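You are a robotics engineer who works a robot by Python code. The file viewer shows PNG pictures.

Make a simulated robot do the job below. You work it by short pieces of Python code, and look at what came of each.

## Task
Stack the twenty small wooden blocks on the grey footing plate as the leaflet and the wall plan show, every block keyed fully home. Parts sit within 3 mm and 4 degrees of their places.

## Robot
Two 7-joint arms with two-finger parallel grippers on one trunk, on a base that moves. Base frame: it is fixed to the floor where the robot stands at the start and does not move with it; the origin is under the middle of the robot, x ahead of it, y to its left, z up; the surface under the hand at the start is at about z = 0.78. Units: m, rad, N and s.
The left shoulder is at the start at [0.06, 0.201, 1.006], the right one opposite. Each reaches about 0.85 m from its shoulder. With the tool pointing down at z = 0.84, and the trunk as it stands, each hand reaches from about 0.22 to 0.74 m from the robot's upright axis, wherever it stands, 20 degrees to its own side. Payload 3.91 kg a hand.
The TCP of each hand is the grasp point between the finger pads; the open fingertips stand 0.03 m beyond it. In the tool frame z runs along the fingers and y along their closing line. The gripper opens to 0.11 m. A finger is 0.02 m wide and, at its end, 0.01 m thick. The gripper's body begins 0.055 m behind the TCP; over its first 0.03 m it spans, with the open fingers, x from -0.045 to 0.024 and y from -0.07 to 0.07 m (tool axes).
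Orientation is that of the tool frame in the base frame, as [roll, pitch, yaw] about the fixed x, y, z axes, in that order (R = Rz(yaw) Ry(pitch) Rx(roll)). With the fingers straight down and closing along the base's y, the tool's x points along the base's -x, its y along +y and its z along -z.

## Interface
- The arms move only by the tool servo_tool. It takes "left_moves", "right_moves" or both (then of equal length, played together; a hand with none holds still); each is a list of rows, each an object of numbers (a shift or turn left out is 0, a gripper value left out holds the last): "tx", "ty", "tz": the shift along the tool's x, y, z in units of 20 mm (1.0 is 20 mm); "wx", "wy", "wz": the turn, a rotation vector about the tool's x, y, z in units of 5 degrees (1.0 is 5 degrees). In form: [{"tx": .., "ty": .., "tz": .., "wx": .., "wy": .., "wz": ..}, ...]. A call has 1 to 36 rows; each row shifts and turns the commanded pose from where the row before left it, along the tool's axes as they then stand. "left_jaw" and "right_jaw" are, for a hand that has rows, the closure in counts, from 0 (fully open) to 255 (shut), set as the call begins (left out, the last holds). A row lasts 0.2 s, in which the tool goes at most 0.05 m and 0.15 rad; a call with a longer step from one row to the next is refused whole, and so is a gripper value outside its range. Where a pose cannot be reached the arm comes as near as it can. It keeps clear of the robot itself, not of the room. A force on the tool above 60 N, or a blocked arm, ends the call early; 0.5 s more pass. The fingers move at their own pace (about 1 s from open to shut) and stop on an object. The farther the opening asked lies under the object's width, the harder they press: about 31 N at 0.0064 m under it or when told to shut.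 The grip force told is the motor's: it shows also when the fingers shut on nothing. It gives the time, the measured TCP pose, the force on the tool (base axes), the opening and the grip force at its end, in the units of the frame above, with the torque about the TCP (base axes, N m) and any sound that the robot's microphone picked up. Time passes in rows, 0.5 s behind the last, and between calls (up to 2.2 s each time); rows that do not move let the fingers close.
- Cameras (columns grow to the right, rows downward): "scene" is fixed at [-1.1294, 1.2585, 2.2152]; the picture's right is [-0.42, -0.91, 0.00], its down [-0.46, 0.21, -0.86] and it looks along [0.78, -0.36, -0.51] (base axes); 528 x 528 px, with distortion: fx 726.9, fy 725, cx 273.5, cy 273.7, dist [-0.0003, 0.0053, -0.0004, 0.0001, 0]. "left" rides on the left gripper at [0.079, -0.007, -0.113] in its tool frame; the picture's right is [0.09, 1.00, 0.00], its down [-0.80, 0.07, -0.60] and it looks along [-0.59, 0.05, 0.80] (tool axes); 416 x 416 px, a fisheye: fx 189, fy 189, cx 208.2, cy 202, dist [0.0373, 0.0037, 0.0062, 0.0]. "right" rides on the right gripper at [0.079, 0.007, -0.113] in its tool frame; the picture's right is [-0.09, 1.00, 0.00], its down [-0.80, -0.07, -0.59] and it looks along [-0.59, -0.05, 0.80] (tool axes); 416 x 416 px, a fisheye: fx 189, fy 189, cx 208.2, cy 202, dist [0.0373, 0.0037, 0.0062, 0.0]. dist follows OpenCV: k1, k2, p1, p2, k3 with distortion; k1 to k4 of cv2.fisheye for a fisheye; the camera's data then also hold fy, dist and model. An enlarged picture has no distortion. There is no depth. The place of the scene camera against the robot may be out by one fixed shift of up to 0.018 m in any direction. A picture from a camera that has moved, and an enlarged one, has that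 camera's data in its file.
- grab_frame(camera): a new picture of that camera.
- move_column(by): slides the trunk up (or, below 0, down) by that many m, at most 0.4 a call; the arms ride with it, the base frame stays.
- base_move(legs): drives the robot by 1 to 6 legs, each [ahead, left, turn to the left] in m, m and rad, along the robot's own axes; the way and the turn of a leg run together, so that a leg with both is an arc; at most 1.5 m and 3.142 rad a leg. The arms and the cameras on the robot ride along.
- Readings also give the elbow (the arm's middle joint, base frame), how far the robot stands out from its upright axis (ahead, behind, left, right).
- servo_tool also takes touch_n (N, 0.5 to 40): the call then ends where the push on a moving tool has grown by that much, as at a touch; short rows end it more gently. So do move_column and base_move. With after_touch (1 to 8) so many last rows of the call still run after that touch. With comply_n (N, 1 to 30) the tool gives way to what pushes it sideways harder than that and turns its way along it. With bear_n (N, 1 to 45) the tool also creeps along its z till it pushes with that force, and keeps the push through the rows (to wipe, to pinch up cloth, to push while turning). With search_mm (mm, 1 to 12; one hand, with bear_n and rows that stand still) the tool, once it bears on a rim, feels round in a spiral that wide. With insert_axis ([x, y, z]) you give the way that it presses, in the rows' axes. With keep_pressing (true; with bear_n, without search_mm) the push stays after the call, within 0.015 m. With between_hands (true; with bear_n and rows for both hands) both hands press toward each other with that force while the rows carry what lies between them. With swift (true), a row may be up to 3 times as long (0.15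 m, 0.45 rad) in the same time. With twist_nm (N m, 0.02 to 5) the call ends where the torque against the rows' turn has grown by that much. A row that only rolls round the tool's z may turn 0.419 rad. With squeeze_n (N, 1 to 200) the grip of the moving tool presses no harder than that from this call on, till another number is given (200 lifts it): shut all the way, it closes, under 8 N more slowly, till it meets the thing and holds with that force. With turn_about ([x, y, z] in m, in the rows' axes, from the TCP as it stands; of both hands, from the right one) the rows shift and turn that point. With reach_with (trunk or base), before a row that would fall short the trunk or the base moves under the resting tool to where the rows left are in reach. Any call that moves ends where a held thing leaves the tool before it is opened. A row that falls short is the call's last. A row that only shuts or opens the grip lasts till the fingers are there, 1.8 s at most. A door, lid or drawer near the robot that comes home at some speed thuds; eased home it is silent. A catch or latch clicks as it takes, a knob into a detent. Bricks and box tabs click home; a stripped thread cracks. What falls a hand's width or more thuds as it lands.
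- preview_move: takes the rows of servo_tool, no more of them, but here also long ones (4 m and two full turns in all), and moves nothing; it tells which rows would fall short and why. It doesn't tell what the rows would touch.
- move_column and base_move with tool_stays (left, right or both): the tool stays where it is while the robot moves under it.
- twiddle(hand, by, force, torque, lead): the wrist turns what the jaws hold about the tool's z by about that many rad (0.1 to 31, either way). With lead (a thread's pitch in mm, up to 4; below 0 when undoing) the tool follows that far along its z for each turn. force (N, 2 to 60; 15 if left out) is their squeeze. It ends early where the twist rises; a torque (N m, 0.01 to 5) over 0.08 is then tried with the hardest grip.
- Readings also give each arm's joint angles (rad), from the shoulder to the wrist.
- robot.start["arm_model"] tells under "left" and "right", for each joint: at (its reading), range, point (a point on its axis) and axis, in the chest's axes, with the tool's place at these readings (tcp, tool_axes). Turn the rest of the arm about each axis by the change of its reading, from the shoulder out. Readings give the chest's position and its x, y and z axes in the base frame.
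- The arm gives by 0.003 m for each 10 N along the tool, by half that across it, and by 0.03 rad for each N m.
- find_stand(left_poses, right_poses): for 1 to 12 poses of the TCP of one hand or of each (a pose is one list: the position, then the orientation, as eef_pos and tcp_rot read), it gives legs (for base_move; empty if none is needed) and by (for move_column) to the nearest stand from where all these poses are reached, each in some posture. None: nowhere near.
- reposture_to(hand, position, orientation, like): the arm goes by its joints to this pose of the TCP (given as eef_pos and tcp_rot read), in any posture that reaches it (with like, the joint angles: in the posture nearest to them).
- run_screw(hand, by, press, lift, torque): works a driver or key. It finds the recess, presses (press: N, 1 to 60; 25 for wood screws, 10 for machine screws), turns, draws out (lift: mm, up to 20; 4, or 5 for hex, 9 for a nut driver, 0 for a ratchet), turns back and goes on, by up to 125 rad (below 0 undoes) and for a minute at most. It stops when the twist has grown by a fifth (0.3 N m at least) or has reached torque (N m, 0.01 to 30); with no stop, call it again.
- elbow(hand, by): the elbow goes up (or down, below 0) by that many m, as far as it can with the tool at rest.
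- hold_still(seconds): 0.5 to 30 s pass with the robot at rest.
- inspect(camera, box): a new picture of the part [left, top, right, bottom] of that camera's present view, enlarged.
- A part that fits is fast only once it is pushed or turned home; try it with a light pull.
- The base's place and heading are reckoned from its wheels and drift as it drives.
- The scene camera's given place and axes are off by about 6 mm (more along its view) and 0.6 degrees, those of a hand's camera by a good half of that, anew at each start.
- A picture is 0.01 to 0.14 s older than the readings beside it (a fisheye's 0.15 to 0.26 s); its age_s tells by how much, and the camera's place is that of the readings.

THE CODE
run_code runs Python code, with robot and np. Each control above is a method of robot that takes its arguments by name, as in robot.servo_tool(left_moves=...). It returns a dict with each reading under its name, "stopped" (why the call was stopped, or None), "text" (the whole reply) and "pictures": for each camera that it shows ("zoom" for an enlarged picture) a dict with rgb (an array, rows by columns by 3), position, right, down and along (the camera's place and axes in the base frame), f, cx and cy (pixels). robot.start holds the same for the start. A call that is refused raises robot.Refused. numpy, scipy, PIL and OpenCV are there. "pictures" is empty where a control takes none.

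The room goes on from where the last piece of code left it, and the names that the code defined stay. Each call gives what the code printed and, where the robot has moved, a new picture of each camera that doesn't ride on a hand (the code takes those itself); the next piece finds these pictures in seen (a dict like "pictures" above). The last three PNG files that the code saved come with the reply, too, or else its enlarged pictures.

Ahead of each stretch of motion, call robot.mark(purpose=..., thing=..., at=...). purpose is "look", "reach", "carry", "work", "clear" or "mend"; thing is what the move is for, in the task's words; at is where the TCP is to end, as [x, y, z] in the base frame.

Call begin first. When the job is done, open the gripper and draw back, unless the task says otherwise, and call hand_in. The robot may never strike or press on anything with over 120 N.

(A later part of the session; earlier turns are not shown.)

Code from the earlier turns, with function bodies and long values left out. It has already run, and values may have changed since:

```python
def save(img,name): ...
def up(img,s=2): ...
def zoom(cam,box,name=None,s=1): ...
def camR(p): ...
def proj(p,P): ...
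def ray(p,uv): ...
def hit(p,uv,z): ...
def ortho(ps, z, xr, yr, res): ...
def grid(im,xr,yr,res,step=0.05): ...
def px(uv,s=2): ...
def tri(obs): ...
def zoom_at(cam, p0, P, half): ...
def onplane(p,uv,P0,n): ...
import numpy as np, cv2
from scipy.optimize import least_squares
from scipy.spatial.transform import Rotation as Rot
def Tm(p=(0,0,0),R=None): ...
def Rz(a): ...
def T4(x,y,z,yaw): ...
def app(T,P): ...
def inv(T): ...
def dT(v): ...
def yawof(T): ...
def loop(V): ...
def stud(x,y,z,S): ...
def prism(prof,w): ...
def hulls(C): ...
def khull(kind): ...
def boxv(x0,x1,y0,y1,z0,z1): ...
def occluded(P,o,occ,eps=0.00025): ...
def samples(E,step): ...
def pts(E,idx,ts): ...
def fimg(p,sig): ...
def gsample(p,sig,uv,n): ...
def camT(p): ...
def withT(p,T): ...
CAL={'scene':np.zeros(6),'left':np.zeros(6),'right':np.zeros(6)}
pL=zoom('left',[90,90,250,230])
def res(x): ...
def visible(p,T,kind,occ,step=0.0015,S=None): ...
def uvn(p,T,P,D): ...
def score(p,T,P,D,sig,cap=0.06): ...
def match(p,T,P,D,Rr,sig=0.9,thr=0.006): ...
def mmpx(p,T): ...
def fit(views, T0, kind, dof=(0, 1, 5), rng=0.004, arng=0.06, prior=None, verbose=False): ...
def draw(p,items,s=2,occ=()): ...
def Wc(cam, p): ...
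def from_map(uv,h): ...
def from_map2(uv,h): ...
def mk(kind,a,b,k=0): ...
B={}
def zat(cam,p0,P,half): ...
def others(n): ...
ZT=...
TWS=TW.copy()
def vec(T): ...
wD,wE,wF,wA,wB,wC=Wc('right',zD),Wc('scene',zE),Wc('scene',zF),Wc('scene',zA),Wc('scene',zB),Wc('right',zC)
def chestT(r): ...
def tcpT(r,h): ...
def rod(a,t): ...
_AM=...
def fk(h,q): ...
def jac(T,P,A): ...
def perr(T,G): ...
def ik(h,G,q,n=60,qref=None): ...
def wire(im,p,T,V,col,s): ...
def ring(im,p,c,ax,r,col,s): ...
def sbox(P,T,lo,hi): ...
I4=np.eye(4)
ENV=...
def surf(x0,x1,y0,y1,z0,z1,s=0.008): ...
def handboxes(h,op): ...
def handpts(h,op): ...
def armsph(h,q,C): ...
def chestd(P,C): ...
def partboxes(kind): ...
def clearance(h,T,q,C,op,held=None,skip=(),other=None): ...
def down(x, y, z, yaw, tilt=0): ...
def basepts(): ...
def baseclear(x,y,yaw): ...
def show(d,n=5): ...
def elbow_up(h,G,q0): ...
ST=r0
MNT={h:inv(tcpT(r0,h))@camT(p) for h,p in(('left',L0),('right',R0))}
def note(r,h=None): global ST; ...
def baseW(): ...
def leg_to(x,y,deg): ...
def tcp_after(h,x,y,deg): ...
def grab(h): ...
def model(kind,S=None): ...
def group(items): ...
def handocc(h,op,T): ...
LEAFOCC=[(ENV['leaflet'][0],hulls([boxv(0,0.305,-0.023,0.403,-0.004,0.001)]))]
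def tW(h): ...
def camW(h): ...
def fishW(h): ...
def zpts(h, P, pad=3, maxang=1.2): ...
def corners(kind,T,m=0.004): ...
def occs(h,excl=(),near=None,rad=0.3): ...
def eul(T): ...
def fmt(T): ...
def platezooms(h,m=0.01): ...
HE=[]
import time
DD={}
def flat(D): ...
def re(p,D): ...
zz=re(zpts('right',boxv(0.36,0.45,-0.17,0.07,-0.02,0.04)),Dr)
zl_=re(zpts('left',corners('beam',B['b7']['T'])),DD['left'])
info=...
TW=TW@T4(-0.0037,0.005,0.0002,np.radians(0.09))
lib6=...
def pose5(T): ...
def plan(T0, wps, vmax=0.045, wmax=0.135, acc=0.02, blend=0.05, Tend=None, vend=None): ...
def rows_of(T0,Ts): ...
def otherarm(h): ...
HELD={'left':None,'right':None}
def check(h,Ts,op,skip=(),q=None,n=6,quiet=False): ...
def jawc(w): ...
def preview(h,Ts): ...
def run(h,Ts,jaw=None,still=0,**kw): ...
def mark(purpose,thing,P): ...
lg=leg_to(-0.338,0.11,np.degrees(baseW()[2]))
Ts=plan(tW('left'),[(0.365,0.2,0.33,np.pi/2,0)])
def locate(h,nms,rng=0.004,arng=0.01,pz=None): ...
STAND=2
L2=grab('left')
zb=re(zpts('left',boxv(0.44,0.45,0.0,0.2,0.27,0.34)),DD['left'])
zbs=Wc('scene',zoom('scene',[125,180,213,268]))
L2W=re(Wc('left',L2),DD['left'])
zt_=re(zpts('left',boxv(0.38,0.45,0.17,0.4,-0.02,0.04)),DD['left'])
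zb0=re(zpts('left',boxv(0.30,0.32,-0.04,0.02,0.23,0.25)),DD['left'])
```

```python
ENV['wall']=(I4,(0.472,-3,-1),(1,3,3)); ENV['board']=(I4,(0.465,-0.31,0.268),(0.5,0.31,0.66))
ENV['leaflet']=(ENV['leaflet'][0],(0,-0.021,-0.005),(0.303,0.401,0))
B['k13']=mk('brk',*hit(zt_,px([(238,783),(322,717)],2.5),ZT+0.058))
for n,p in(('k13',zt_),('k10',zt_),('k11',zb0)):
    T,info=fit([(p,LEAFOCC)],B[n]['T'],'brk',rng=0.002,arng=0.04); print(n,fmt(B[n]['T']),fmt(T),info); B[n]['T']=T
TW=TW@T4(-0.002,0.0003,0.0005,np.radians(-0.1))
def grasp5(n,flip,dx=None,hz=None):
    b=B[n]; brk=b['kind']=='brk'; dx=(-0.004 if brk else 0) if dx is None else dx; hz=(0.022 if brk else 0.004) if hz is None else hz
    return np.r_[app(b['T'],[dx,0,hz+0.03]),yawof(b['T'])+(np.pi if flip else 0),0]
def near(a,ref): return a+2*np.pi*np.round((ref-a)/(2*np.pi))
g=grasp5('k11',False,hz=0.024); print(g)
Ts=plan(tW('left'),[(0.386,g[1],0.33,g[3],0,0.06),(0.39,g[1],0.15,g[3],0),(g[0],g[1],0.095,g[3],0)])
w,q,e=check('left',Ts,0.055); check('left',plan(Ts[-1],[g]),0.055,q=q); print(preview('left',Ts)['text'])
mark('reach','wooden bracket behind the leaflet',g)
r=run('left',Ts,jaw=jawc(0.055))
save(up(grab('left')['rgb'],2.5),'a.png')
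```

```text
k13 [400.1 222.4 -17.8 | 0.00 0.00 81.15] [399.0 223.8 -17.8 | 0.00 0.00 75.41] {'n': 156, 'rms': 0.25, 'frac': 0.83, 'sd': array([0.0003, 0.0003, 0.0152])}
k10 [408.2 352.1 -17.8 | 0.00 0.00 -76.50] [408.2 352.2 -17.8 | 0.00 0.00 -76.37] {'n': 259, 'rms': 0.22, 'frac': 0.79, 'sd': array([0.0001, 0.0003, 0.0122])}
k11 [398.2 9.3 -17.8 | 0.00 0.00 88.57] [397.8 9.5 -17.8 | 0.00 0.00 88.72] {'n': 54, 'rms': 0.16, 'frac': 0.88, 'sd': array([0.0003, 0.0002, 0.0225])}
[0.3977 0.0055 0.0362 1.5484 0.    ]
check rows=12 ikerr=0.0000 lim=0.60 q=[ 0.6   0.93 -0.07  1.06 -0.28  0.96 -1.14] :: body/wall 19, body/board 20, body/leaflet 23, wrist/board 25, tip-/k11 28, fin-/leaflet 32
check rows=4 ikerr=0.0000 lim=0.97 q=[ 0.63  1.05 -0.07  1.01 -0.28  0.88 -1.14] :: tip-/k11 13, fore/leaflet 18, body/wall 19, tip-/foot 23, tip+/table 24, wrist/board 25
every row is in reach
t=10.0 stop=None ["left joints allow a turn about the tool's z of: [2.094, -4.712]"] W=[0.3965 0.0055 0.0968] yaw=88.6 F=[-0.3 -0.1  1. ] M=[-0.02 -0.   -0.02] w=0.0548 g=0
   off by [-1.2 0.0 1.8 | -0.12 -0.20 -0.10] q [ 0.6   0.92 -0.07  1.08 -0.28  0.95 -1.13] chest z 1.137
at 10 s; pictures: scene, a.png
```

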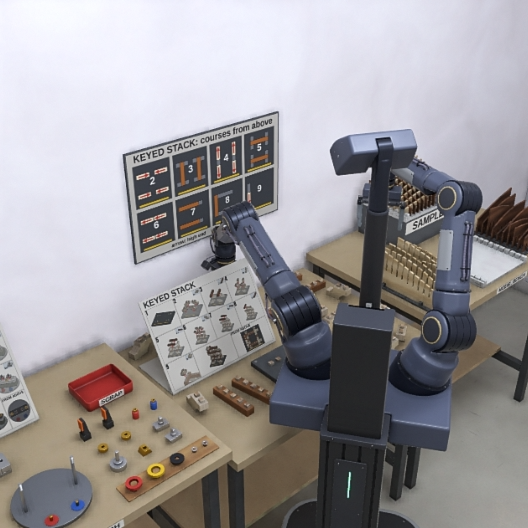

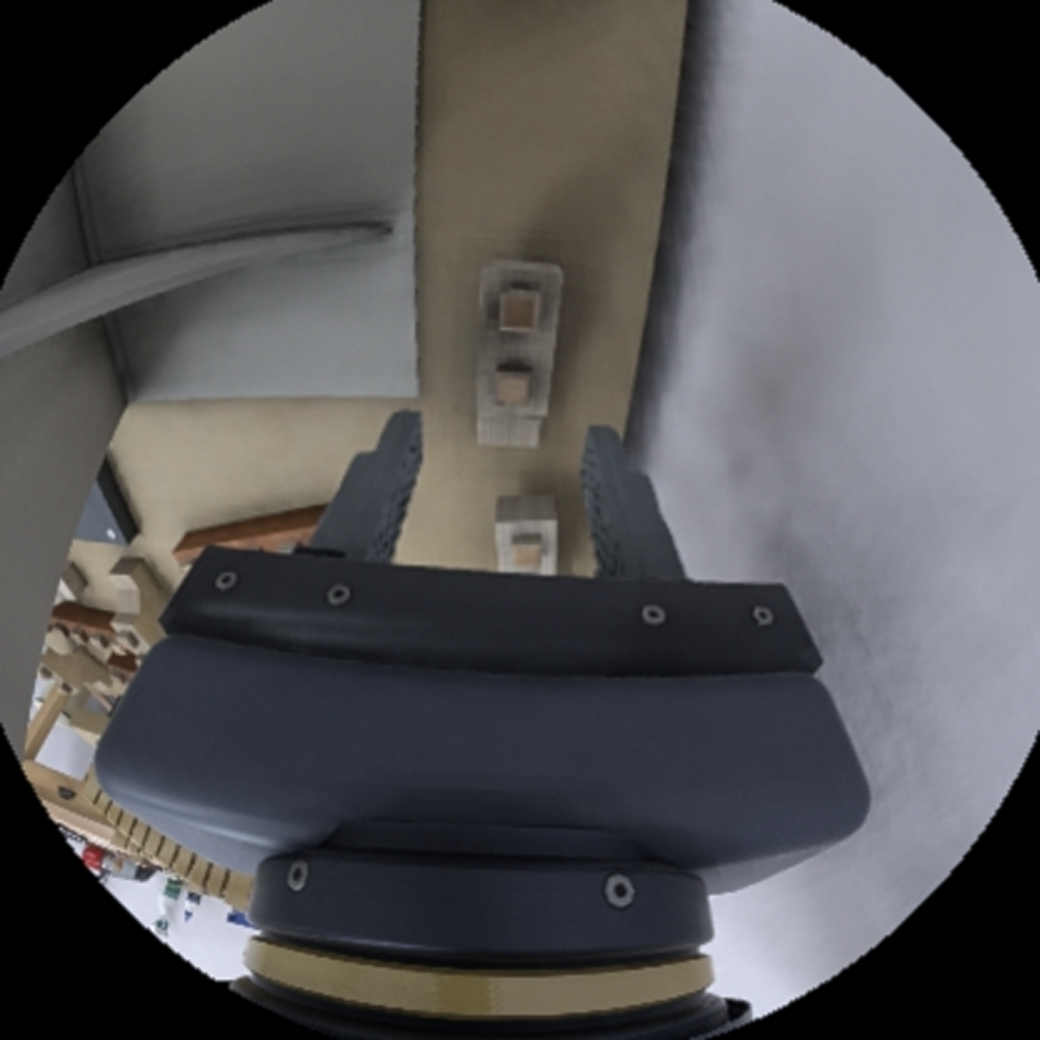

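```python
def look(h,n,dof=(0,1,2,5),rng=0.004,arng=0.04,name='a.png'):
    b=B[n]; p=zpts(h,corners(b['kind'],b['T'],0.007)); oc=occs(h,excl=(n,),near=b['T'][:3,3],rad=0.2)
    T,info=fit([(p,oc)],b['T'],b['kind'],rng=rng,arng=arng)
    T,info=fit([(p,oc)],T,b['kind'],dof=dof,rng=0)
    print(n,'map',fmt(b['T']),'seen',fmt(T),{k:v for k,v in info.items() if k!='sd'})
    if name: save(draw(p,[(b['kind'],T)],2,occ=oc),name)
    return T,p
T,p=look('left','k11'); T6,_=look('left','k11',dof=range(6),name=None)
HE.append((STAND,'left',tcpT(ST,'left'),B['k11']['T']@inv(T6)@camW('left')))
```

```text
k11 map [397.8 9.5 -17.8 | 0.00 0.00 88.72] seen [395.3 12.3 -16.0 | 0.00 0.00 88.94] {'n': 445, 'rms': 0.27, 'frac': 0.83}
k11 map [397.8 9.5 -17.8 | 0.00 0.00 88.72] seen [395.1 12.4 -15.9 | 0.26 -0.06 89.00] {'n': 447, 'rms': 0.25, 'frac': 0.83}
at 10 s; pictures: a.png
```

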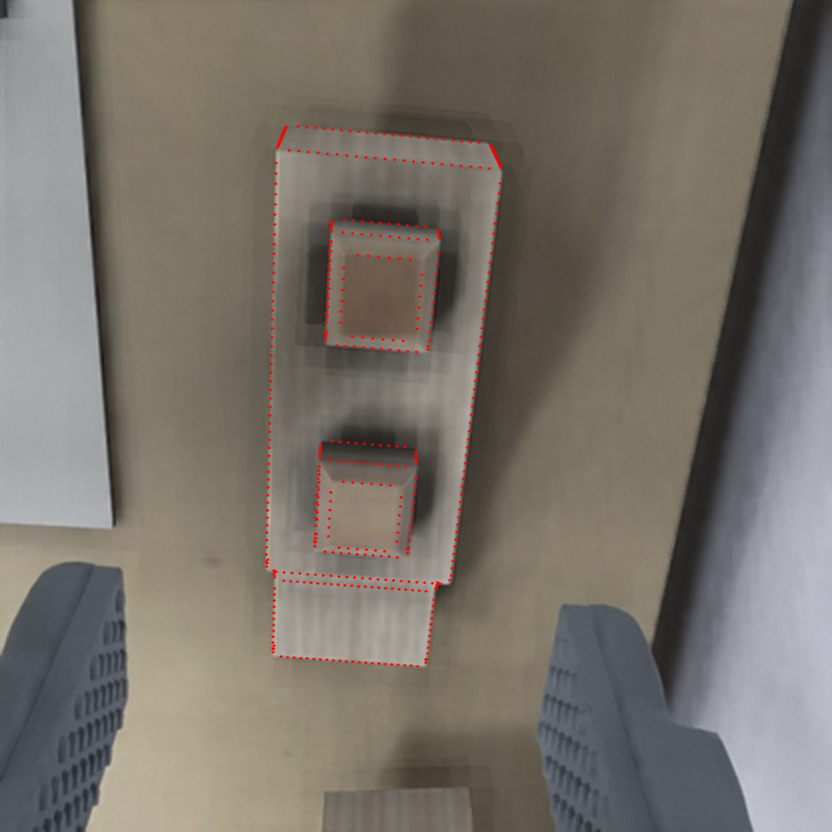

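```python
pt=withT(p,inv(tW('left'))@camT(p))
for cal,nm in((CAL['left'],'cal'),(np.zeros(6),'nom')):
    pt=withT(p,MNT['left']@dT(cal))
    d=ray(pt,px([(122,568),(563,606)])); o=pt['position']
    # both points have equal x,z and lie 0.0548 apart
    f=lambda t: np.r_[(o+d[0]*t[0]-o-d[1]*t[1])-np.array([0,-0.0548,0])]
    s=least_squares(f,[0.15,0.15]); print(nm,o+d[0]*s.x[0],o+d[1]*s.x[1])
print(MNT['left'],MNT['right'])
zf=zpts('left',app(tW('left'),boxv(-0.012,0.012,-0.04,0.04,-0.03,0.03))); im=up(zf['rgb'],2.5)
for s_ in(1,-1): wire(im,zf,tW('left'),boxv(-0.01,0.01,s_*0.0274,s_*0.0374,-0.04,0.03),(0,255,0),2.5)
save(im,'a.png')
```

```text
cal [ 0.0083 -0.0324  0.0254] [0.0079 0.0224 0.0252]
nom [ 0.0097 -0.0339  0.0253] [0.0095 0.0209 0.0251]
[[ 0.0882 -0.8008 -0.5924  0.0768]
 [ 0.9961  0.0707  0.0526 -0.0077]
 [-0.0002 -0.5947  0.8039 -0.1127]
 [ 0.      0.      0.      1.    ]] [[-0.0873 -0.8011 -0.5921  0.0775]
 [ 0.9962 -0.0691 -0.0534  0.0062]
 [ 0.0018 -0.5945  0.8041 -0.1133]
 [ 0.      0.      0.      1.    ]]
at 10 s; pictures: a.png
```

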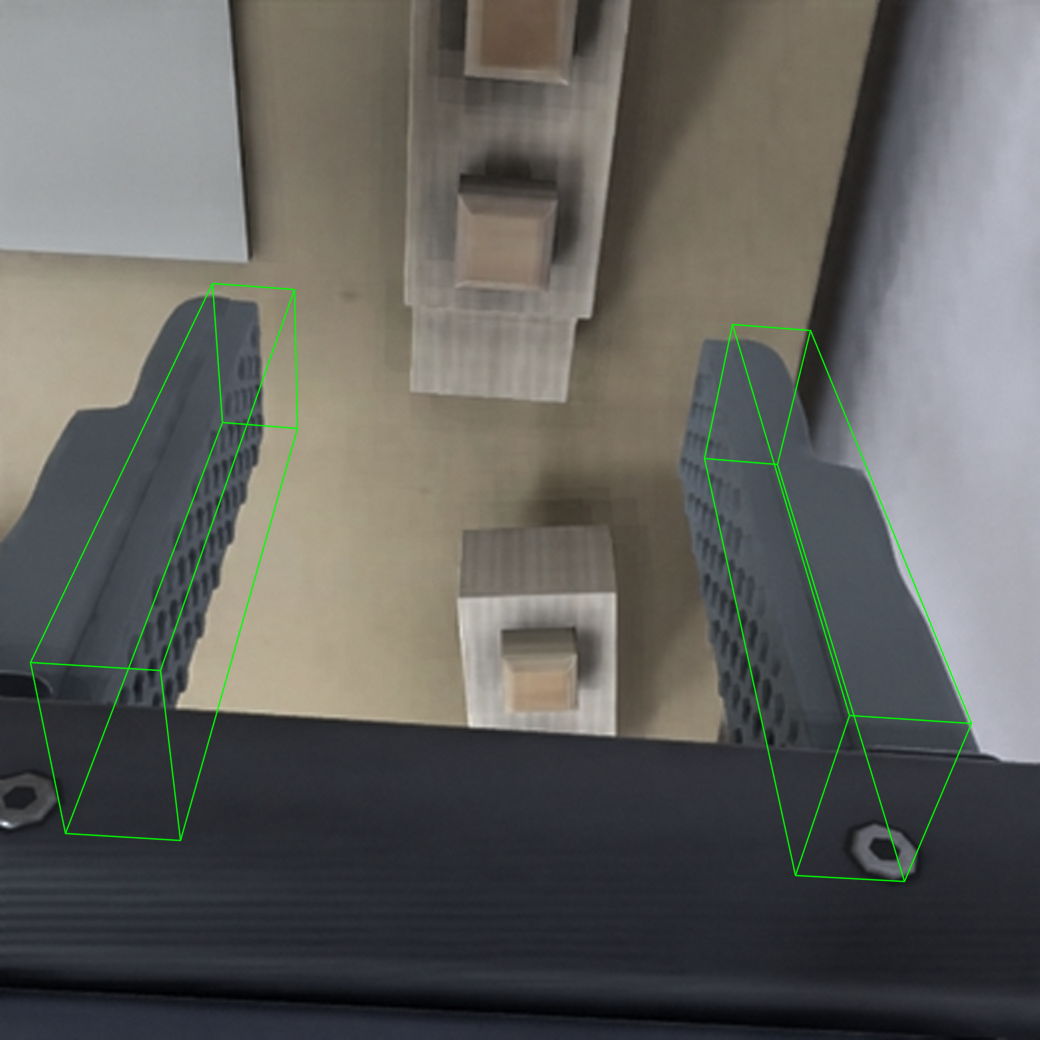

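```python
def raw_zoom(h,box): return zoom(h,box)
zr_a=zoom('right',[95,155,165,225]); zr_b=zoom('right',[245,145,315,215])
save(np.hstack([up(zr_a['rgb']),up(zr_b['rgb'])]),'a.png')
for h,pp in(('left',grab('left')),('right',grab('right'))): print(h,fmt(inv(MNT[h])@inv(tcpT(ST,h))@camT(pp)))
for h in('left','right'):
    T,P,A=fk(h,ST[h+'_joint angles']); print(h,fmt(inv(chestT(ST)@T)@tcpT(ST,h)))
```

```text
left [1.5 -1.7 -0.4 | -0.03 -0.06 -0.11]
right [1.1 0.9 -0.4 | 0.09 0.03 0.04]
left [0.4 -0.0 0.3 | 0.06 0.01 0.02]
right [0.4 1.4 -0.3 | -0.03 -0.00 -0.10]
at 10 s; pictures: a.png
```

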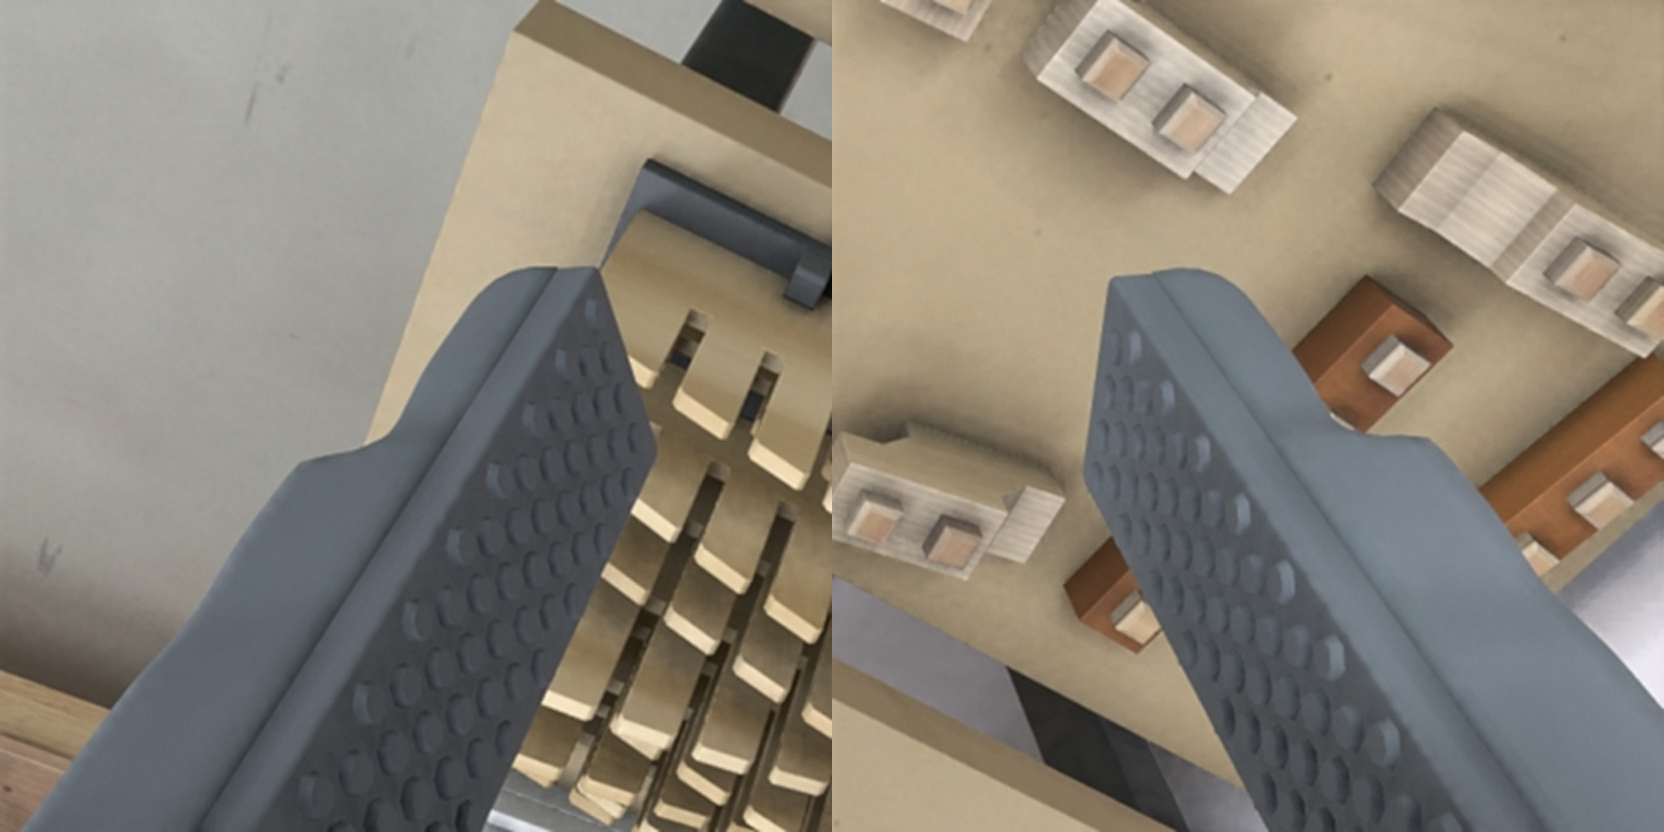

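```python
def mount(h):
    s=-1 if h=='left' else 1
    return Tm((0.079,s*0.007,-0.113),MNT[h][:3,:3])
def in_cam(p): return withT(p,np.eye(4))
for h in('left','right'): MNT[h]=mount(h)
FO={'right':[(in_cam(zr_a),px((598,267)),(1,-0.055)),(in_cam(zr_a),px((657,447)),(-1,-0.055)),(in_cam(zr_b),px((281,278)),(1,0.055)),(in_cam(zr_b),px((252,468)),(-1,0.055))],
    'left':[(in_cam(zf),px((258,303),2.5),(1,-0.0274)),(in_cam(zf),px((264,440),2.5),(-1,-0.0274)),(in_cam(zf),px((703,341),2.5),(1,0.0274)),(in_cam(zf),px((680,466),2.5),(-1,0.0274)),(in_cam(pL),px((400,598),2.5),(1,-0.0549))]}
def handeye(verbose=True):
    sts=sorted({e[0] for e in HE})
    def f(x):
        r=[]; cal={'left':x[:6],'right':x[6:12]}; fx,fz,zp=x[12:15]
        for h in cal:
            r+=list(cal[h]/np.array([.003]*3+[.005]*3))
            for p,uv,(sx,y) in FO[h]: r+=list((proj(withT(p,MNT[h]@dT(cal[h])),np.array([sx*fx,y,fz]))-uv)/p['f']*0.16/0.0004)
        r+=[(fx-0.0095)/0.001,(fz-0.029)/0.002]
        for st,h,Tt,Tc in HE:
            k=15+3*sts.index(st); W_=T4(x[k],x[k+1],zp,x[k+2]); e=vec(inv(inv(W_)@Tt@MNT[h]@dT(cal[h]))@Tc)
            r+=list(e/np.array([.0013]*3+[.002]*3))
        return np.array(r)
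    x0=np.r_[np.zeros(12),0.0095,0.029,0.797,np.tile([TW[0,3],TW[1,3],yawof(TW)],len(sts))]
    s=least_squares(f,x0,x_scale=0.001); sd=np.sqrt(np.diag(np.linalg.inv(s.jac.T@s.jac)))
    if verbose: print('left',s.x[:6]*1000,'\nright',s.x[6:12]*1000,'\nfinger,z',s.x[12:15],'cost',round(s.cost*2,1),len(s.fun),'\nsd',(sd[:15]*1000).round(1))
    k=15+3*sts.index(STAND) if STAND in sts else None
    return s.x[:6],s.x[6:12],(T4(s.x[k],s.x[k+1],s.x[14],s.x[k+2]) if k else None)
cl,cr,Wn=handeye(); print(fmt(inv(TW)@Wn))
```

```text
left [ 5.3325  0.4597  2.5784 -1.2856  1.9562  0.5103] 
right [-0.0268  0.5013  0.3579 -0.0835  8.2816 -2.2356] 
finger,z [0.0094 0.0282 0.7966] cost 37.8 74 
sd [0.3 0.9 1.3 1.  1.4 1.7 0.3 0.9 1.2 1.1 1.5 1.6 0.2 1.5 1.6]
[2.7 3.0 -0.6 | 0.00 0.00 0.29]
at 10 s; pictures: none, as the robot has not moved
```

```python
CAL['left'],CAL['right'],TW=cl,cr,Wn
TOOL={}; LOG=[]
def avgT(Ts,w=None):
    w=np.ones(len(Ts)) if w is None else np.array(w,float); w=w/w.sum()
    return Ts[0]@dT(sum(wi*vec(inv(Ts[0])@T) for wi,T in zip(w,Ts)))
def upd():
    for h in('left','right'):
        a=tcpT(ST,h); b=camT(grab(h))@inv(MNT[h]); c=chestT(ST)@fk(h,ST[h+'_joint angles'])[0]
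        TOOL[h]=avgT([a,b]); LOG.append((ST['t'],h,a,b,c))
_note0=note
def note(r,h=None):
    _note0(r,h); upd(); return r
def tW(h): return inv(TW)@TOOL[h]
def Wc(cam,p):
    q=withT(p,inv(TWS)@camT(p)@dT(CAL[cam]) if cam=='scene' else camW(cam)); q['cam']=cam; return q
upd()
T,p=look('left','k11',name=None)
T6,_=look('left','k11',dof=range(6),name=None); HE[-1]=(STAND,'left',TOOL['left'],B['k11']['T']@inv(T6)@camW('left'))
Tmap=B['k11']['T']; B['k11']['T']=T
g=grasp5('k11',False,hz=0.024); print(g)
Ts=plan(tW('left'),[g],acc=0.015); check('left',Ts,0.055)
r=run('left',Ts,touch_n=None) if False else run('left',Ts)
T,p=look('left','k11')
print(fmt(inv(tW('left'))@T))
```

```text
k11 map [397.8 9.5 -17.8 | 0.00 0.00 88.72] seen [396.8 7.5 -16.5 | 0.00 0.00 88.85] {'n': 454, 'rms': 0.25, 'frac': 0.87}
k11 map [397.8 9.5 -17.8 | 0.00 0.00 88.72] seen [396.7 7.6 -16.5 | 0.09 -0.08 88.88] {'n': 454, 'rms': 0.23, 'frac': 0.86}
[0.3967 0.0035 0.0375 1.5508 0.    ]
check rows=5 ikerr=0.0000 lim=0.98 q=[ 0.63  1.04 -0.07  1.02 -0.28  0.88 -1.14] :: tip+/k11 11, fore/leaflet 18, body/wall 20, tip-/foot 24, tip+/table 25, wrist/board 27
t=11.5 stop=None ["left joints allow a turn about the tool's z of: [2.094, -4.712]"] W=[0.3967 0.004  0.0372] yaw=88.8 F=[ 0.3 -1.  -0.7] M=[ 0.04 -0.05 -0.04] w=0.0548 g=0
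   off by [0.9 0.4 -1.0 | -0.12 -0.04 -0.01] q [ 0.64  1.04 -0.07  1.02 -0.28  0.87 -1.14] chest z 1.137
k11 map [396.8 7.5 -16.5 | 0.00 0.00 88.85] seen [398.1 7.1 -18.5 | 0.00 0.00 88.75] {'n': 404, 'rms': 0.28, 'frac': 0.87}
[3.4 0.3 55.0 | -179.96 0.12 0.10]
at 11 s; pictures: scene, a.png
```

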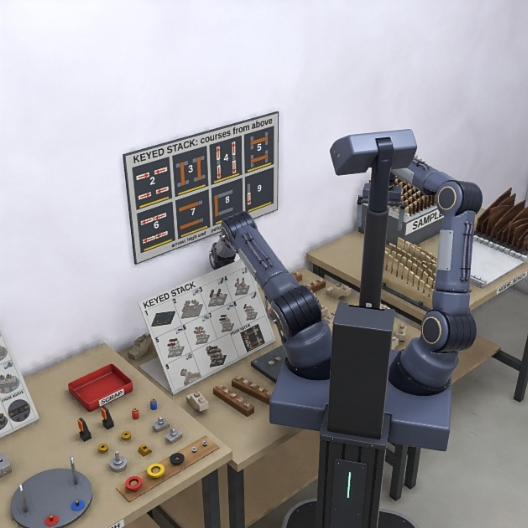

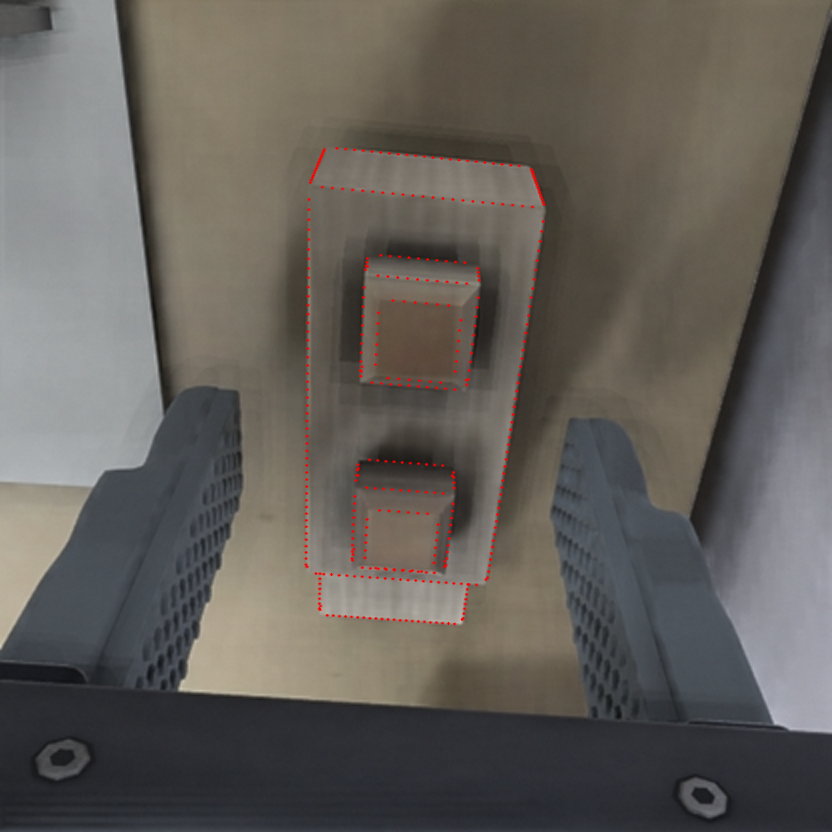

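```python
def grip(h,n):
    r=note(robot.servo_tool(**{h+'_moves':[{'tx':0.0}],h+'_jaw':255}),h)
    HELD[h]=(n,inv(tW(h))@B[n]['T']); return inhand(h,rng=0.003)
def inhand(h,rng=0.0,name=None,prior=None):
    n,G=HELD[h]; kind=B[n]['kind']; T0=tW(h)@G
    if kind=='brk': ps=[zpts(h,corners(kind,T0,0.004))]
    else: ps=[zpts(h,app(T0,boxv(a,b,-0.02,0.02,0,0.034))) for a,b in((-0.08,0),(0,0.08))]
    oc=handocc(h,0.0293,tW(h)); V=[(p,oc) for p in ps]
    if rng: T0,info=fit(V,T0,kind,rng=rng,arng=0.04)
    T,info=fit(V,T0,kind,dof=range(6),rng=0); G=inv(tW(h))@T; HELD[h]=(n,G); B[n]['T']=T
    print('in hand',n,fmt(Tm(R=np.diag([1.,-1,-1]))@G),{k:v for k,v in info.items() if k!='sd'},(info['sd']*1000).round(1))
    if name: save(np.hstack([draw(p,[(kind,T)],2,occ=oc) for p in ps]),name)
    return G
HK=0.048; HB=0.024
def tool_for(h,Tb):
    return Tb@inv(HELD[h][1])
def above(T,dz): return Tm((0,0,dz))@T
G=grip('left','k11')
tgt=T4(0.06,-0.06,0,np.pi/2); Te=tool_for('left',above(tgt,0.022)); e=pose5(Te); p0=pose5(tW('left'))
Ts=plan(tW('left'),[(0.392,p0[1],0.345,p0[3],0,0.05),(0.24,-0.04,0.345,e[3],0,0.06),(e[0],e[1],0.16,e[3],0,0.06),e],Tend=Te)
w,q,er=check('left',Ts,0.03,skip=('table','foot'))
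```

```text
t=12.4 stop=None ["left joints allow a turn about the tool's z of: [2.094, -4.712]"] W=[0.396  0.0027 0.0358] yaw=88.8 F=[0.7 0.6 0.7] M=[-0.01 -0.02  0.02] w=0.0285 g=31
in hand k11 [5.3 0.3 -53.8 | 0.13 0.72 -0.04] {'n': 316, 'rms': 0.41, 'frac': 0.61} [0.4 0.4 0.5 8.2 4.4 3.4]
check rows=20 ikerr=0.0000 lim=0.51 q=[-0.04  0.75 -0.2   2.12 -0.74  0.33 -0.01] :: held/keys 12, body/board 15, body/wall 20, held/plate 22, held/k12 24, fore/leaflet 25
at 12 s; pictures: scene, 173_zoom.png
```

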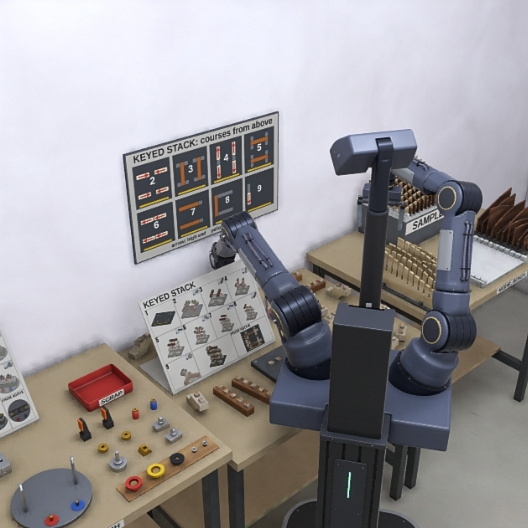

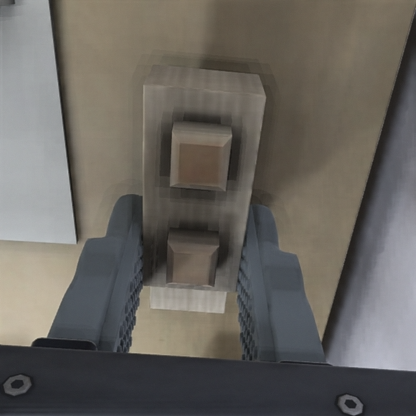

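```python
def fit6(V,T0,kind,starts=((0,0,0),(0.0012,0,-0.0012),(-0.0012,0,0.0012),(0,0,0.0012),(0,0,-0.0012)),dof=range(6),prior=None):
    best=None
    for s_ in starts:
        T,info=fit(V,T0@Tm(s_),kind,dof=dof,rng=0,prior=prior); T,info=fit(V,T,kind,dof=dof,rng=0,prior=prior) if info['frac']<0.8 else (T,info)
        if best is None or info['frac']-info['rms']*0.3>best[1]['frac']-best[1]['rms']*0.3: best=(T,info)
        if info['frac']>0.84: break
    return best
def inhand(h,rng=0.0,name=None,prior=None):
    n,G=HELD[h]; kind=B[n]['kind']; T0=tW(h)@G
    if kind=='brk': ps=[zpts(h,corners(kind,T0,0.004))]
    else: ps=[zpts(h,app(T0,boxv(a,b,-0.02,0.02,0,0.034))) for a,b in((-0.08,0),(0,0.08))]
    oc=handocc(h,0.0293,tW(h)); V=[(p,oc) for p in ps]
    if rng: T0,info=fit(V,T0,kind,rng=rng,arng=0.04)
    T,info=fit6(V,T0,kind); G=inv(tW(h))@T; HELD[h]=(n,G); B[n]['T']=T
    print('in hand',n,fmt(Tm(R=np.diag([1.,-1,-1]))@G),{k:v for k,v in info.items() if k!='sd'},(info['sd']*1000).round(1))
    if name: save(np.hstack([draw(p,[(kind,T)],2,occ=oc) for p in ps]),name)
    return G
G=inhand('left')
Te=tool_for('left',above(tgt,0.022)); e=pose5(Te)
Ts=plan(tW('left'),[(0.392,p0[1],0.345,p0[3],0,0.05),(0.24,-0.04,0.345,e[3],0,0.06),(e[0],e[1],0.16,e[3],0,0.06),e],Tend=Te)
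print(preview('left',Ts)['text'])
mark('carry','wooden bracket, course 2 back right',tool_for('left',tgt)[:3,3])
r=run('left',Ts)
G=inhand('left',name='a.png'); save(up(grab('left')['rgb'],2.5),'b.png')
```

```text
in hand k11 [3.8 0.2 -55.5 | 0.03 -0.08 -0.05] {'n': 360, 'rms': 0.27, 'frac': 0.82} [0.2 0.3 0.3 5.5 3.2 2.6]
every row is in reach
t=16.8 stop=None ["left joints allow a turn about the tool's z of: [3.491, -4.712]"] W=[ 0.0617 -0.0644  0.079 ] yaw=90.0 F=[ 0.8  0.2 -0.9] M=[-0.03  0.01  0.01] w=0.0285 g=31
   off by [1.3 -0.0 0.7 | 0.18 0.06 0.03] q [-0.04  0.73 -0.21  2.14 -0.72  0.32 -0.03] chest z 1.139
in hand k11 [3.8 0.1 -55.5 | -0.14 -0.09 -0.08] {'n': 366, 'rms': 0.2, 'frac': 0.9} [0.2 0.2 0.2 5.1 3.2 2.5]
at 17 s; pictures: scene, a.png, b.png
```

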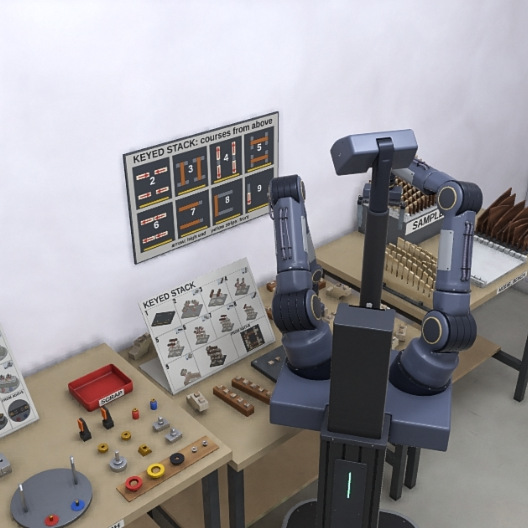

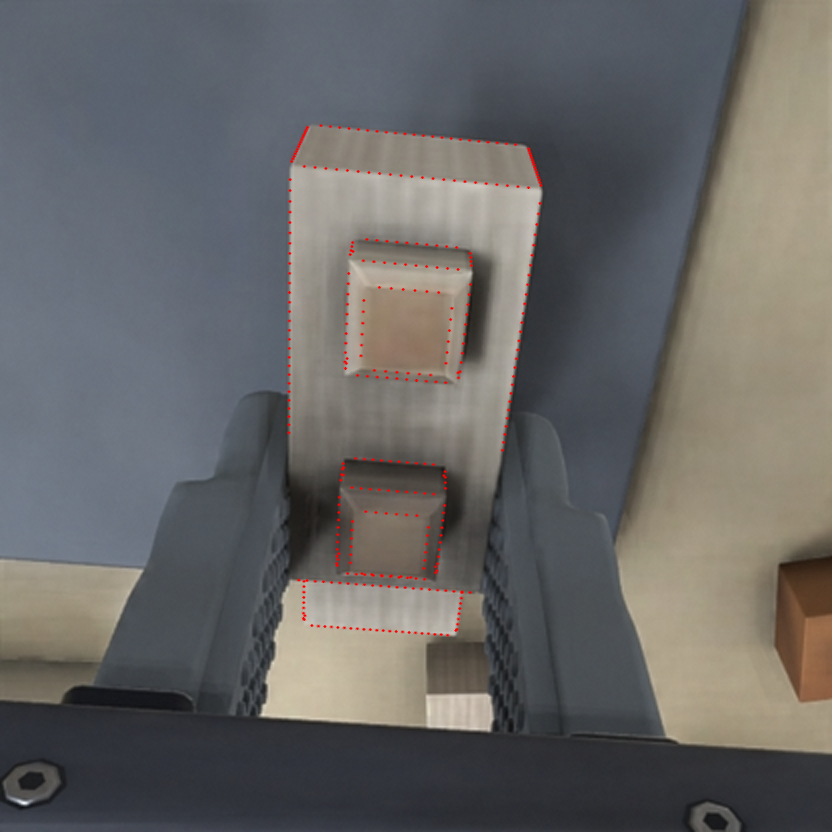

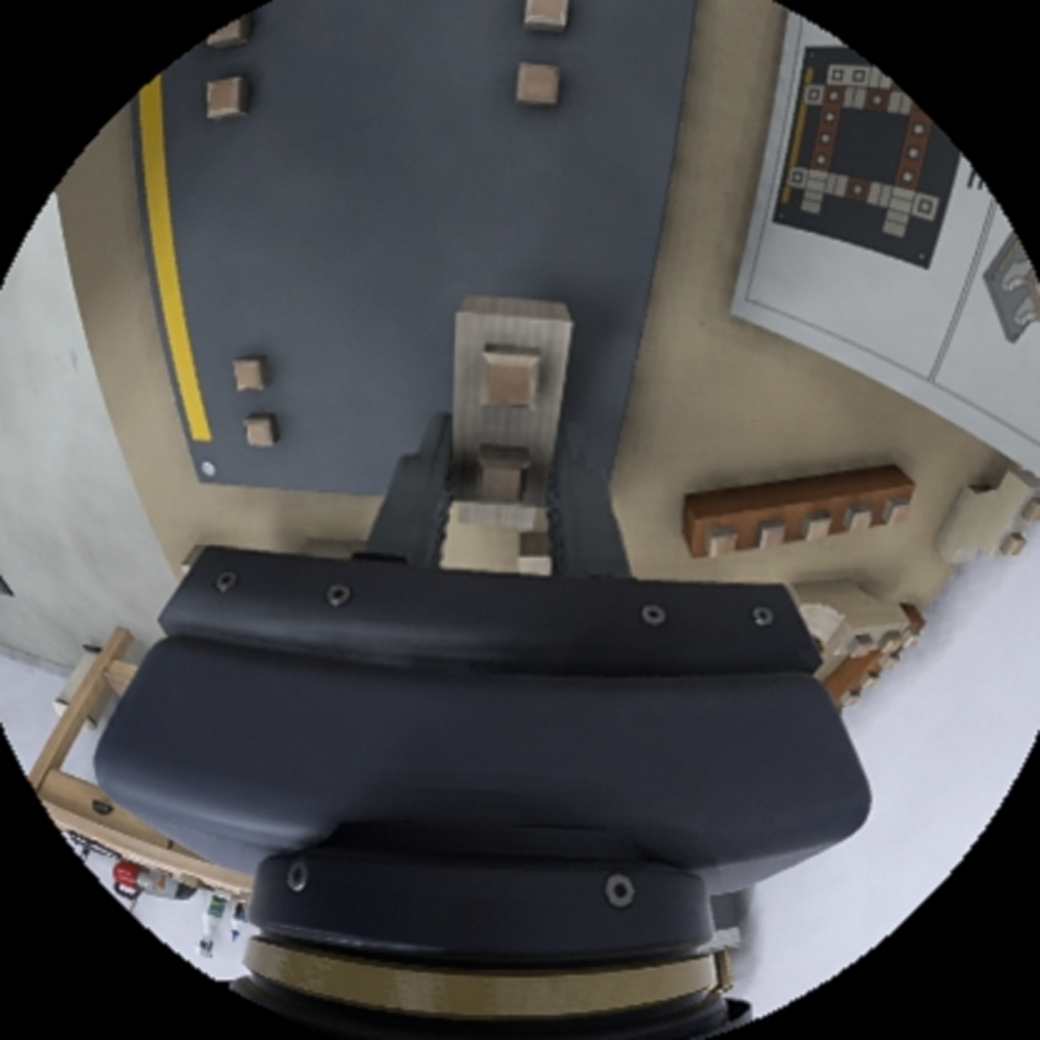

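```python
PLACED=[]
def inview(h,P):
    c=app(inv(camW(h)),P); th=np.arctan2(np.hypot(c[:,0],c[:,1]),c[:,2]); uv=proj(fishW(h),P)
    return (th<1.17)&(uv>2).all(1)&(uv<414).all(1)
def site(h,nms=None,rng=0.003,name=None,log=True,plate=True):
    nms=list(PLACED if nms is None else nms); use=(['plate'] if plate else [])+nms
    oc=occs(h,excl=use,near=np.zeros(3),rad=0.45); allo=oc+[(B[n]['T'],khull(B[n]['kind'])) for n in use]
    regs=[]
    if plate: regs+=[surf(x-0.008,x+0.008,s*0.052,s*0.098,0.001,0.011) for x in(-0.06,0.06) for s in(1,-1)]+[surf(-0.109,-0.095,s*0.04,s*0.101,0.001,0.002) for s in(1,-1)]
    for n in nms:
        T=B[n]['T']
        regs+=[app(T,surf(-0.046,0.046,-0.016,0.016,0.001,0.058))] if B[n]['kind']=='brk' else [app(T,surf(a,b,-0.016,0.016,0.001,0.034)) for a,b in((-0.076,0),(0,0.076))]
    pz=[]
    for P in regs:
        ok=inview(h,P); ok[ok]=~occluded(P[ok],camW(h)[:3,3],allo)
        if ok.sum()>=max(5,0.08*len(P)): pz.append(zpts(h,P[ok],pad=6))
    g=group([(B[n]['kind'],B[n]['T']) for n in use]); V=[(p,oc) for p in pz]
    D,info=fit(V,np.eye(4),g,rng=rng,arng=0.006) if rng else (np.eye(4),None)
    D,info=fit6(V,D,g,starts=((0,0,0),(0,0,0.0015),(0,0,-0.0015)))
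    print('site',fmt(D),{k:v for k,v in info.items() if k!='sd'},(info['sd']*1000).round(1),len(pz))
    if log: HE.append((STAND,h,TOOL[h].copy(),inv(D)@camW(h)))
    if name:
        ims=[draw(p,[(g,D)],1.25,occ=oc) for p in pz[:6]]; ims+=[ims[0]*0]*(-len(ims)%3)
        save(np.vstack([np.hstack(ims[i:i+3]) for i in range(0,len(ims),3)]),name)
    return D
t=time.time(); D=site('left',name='a.png'); print(time.time()-t)
print('block against its place',fmt(inv(D@tgt)@B['k11']['T']))
```

```text
site [2.5 -1.2 -2.8 | -0.35 1.65 0.16] {'n': 815, 'rms': 0.2, 'frac': 0.47} [0.1 0.1 0.2 1.5 2.4 1. ] 5
14.140944480895996
block against its place [1.1 2.0 26.8 | -1.75 -0.55 -0.16]
at 17 s; pictures: a.png
```

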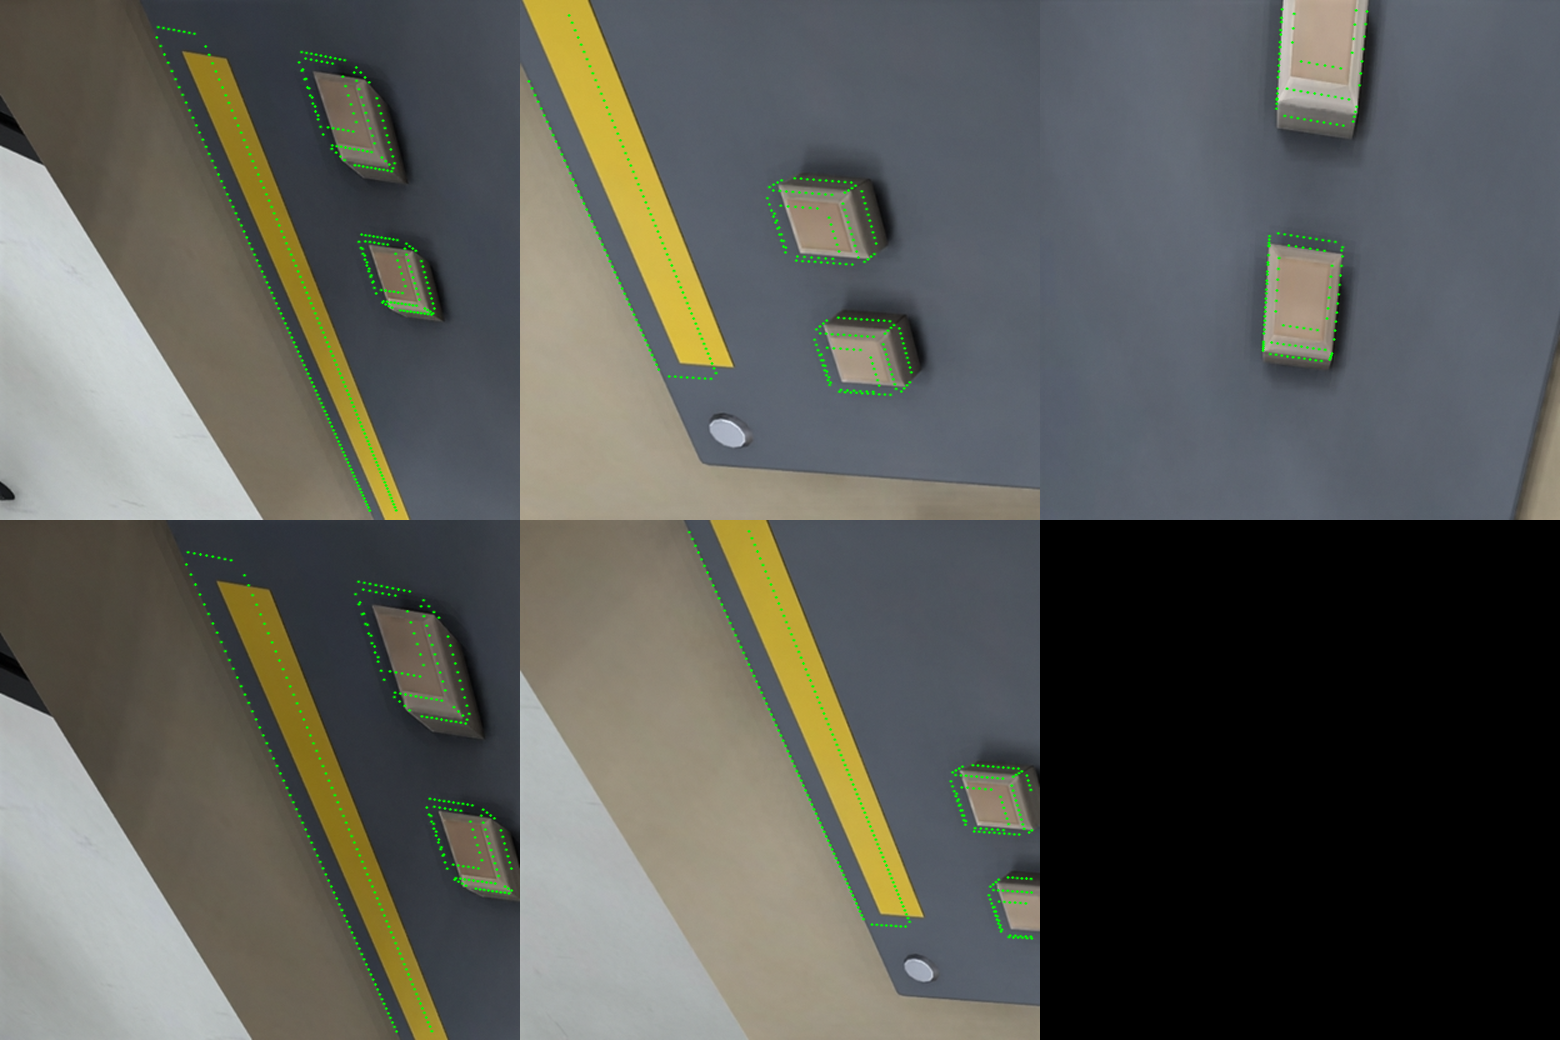

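```python
HE.pop()
def coarse(views,T0,kind,r3,step=0.001,angs=(0,),top=1):
    E,_=model(kind); V=[]
    for p,occ in views:
        idx,ts=visible(p,T0,kind,occ,0.003)
        if len(idx)>4:
            if len(idx)>160: k=np.linspace(0,len(idx)-1,160).astype(int); idx,ts=idx[k],ts[k]
            V.append((p,)+pts(E,idx,ts))
    g=[np.arange(-round(r/step),round(r/step)+1)*step for r in r3]; X=np.stack(np.meshgrid(*g,indexing='ij'),-1); sh=X.shape[:3]; X=X.reshape(-1,3); out=[]
    from scipy.ndimage import maximum_filter
    for a in angs:
        T=T0@T4(0,0,0,a); S=np.zeros(len(X))
        for p,P,D in V:
            _,n=uvn(p,T,P,D); Pw=app(T,P); mp=np.median((Pw-p['position'])@np.asarray(p['along']))/p['f']; sg=float(np.clip(round(0.5*step/mp,1),1,6))
            uv=proj(p,Pw[:,None]+(X@T[:3,:3].T)[None]); S+=np.sqrt(np.minimum(gsample(p,sg,uv,n[:,None])*sg,0.08)).sum(0)
        pk=np.where((maximum_filter(S.reshape(sh),3).ravel()==S))[0]
        out+=[(S[i],T@Tm(X[i])) for i in pk]
    out.sort(key=lambda t:-t[0]); return [T for s_,T in out[:top]]
def solve(V,T0,kind,r3,angs=(0,),dof=range(6),prior=None,top=3):
    best=None
    for T in coarse(V,T0,kind,r3,angs=angs,top=top):
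        T,info=fit(V,T,kind,dof=(0,1,2,5) if len(list(dof))==6 else dof,rng=0)
        T,info=fit(V,T,kind,dof=dof,rng=0,prior=prior)
        if best is None or info['frac']>best[1]['frac']: best=(T,info)
        if info['frac']>0.78: break
    return best
def site(h,nms=None,rng=0.006,name=None,log=True,plate=True,angs=(0,)):
    nms=list(PLACED if nms is None else nms); use=(['plate'] if plate else [])+nms
    oc=occs(h,excl=use,near=np.zeros(3),rad=0.45); allo=oc+[(B[n]['T'],khull(B[n]['kind'])) for n in use]
    regs=[]
    if plate: regs+=[surf(x-0.008,x+0.008,s*0.052,s*0.098,0.001,0.011) for x in(-0.06,0.06) for s in(1,-1)]+[surf(-0.109,-0.095,s*0.04,s*0.101,0.001,0.002) for s in(1,-1)]
    for n in nms:
        T=B[n]['T']
        regs+=[app(T,surf(-0.046,0.046,-0.016,0.016,0.001,0.058))] if B[n]['kind']=='brk' else [app(T,surf(a,b,-0.016,0.016,0.001,0.034)) for a,b in((-0.076,0),(0,0.076))]
    pz=[]
    for P in regs:
        ok=inview(h,P); ok[ok]=~occluded(P[ok],camW(h)[:3,3],allo)
        if ok.sum()>=max(5,0.08*len(P)): pz.append(zpts(h,P[ok],pad=6))
    g=group([(B[n]['kind'],B[n]['T']) for n in use]); V=[(p,oc) for p in pz]
    D,info=solve(V,np.eye(4),g,(rng,rng,min(rng,0.006)),angs=angs)
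    print('site',fmt(D),{k:v for k,v in info.items() if k!='sd'},(info['sd']*1000).round(1),len(pz))
    if log and info['frac']>0.65: HE.append((STAND,h,TOOL[h].copy(),inv(D)@camW(h)))
    if name:
        ims=[draw(p,[(g,D)],1.25,occ=oc) for p in pz[-6:]]; ims+=[ims[0]*0]*(-len(ims)%3)
        save(np.vstack([np.hstack(ims[i:i+3]) for i in range(0,len(ims),3)]),name)
    return D
t=time.time(); D=site('left',name='a.png',rng=0.008); print(time.time()-t)
print('block against its place',fmt(inv(D@tgt)@B['k11']['T']))
```

```text
site [2.3 -2.2 -5.4 | 0.03 -0.37 -0.12] {'n': 1463, 'rms': 0.21, 'frac': 0.89} [0.1 0.1 0.1 0.8 1.6 0.6] 5
6.419362306594849
block against its place [2.5 0.5 27.8 | 0.27 -0.17 0.12]
at 17 s; pictures: a.png
```

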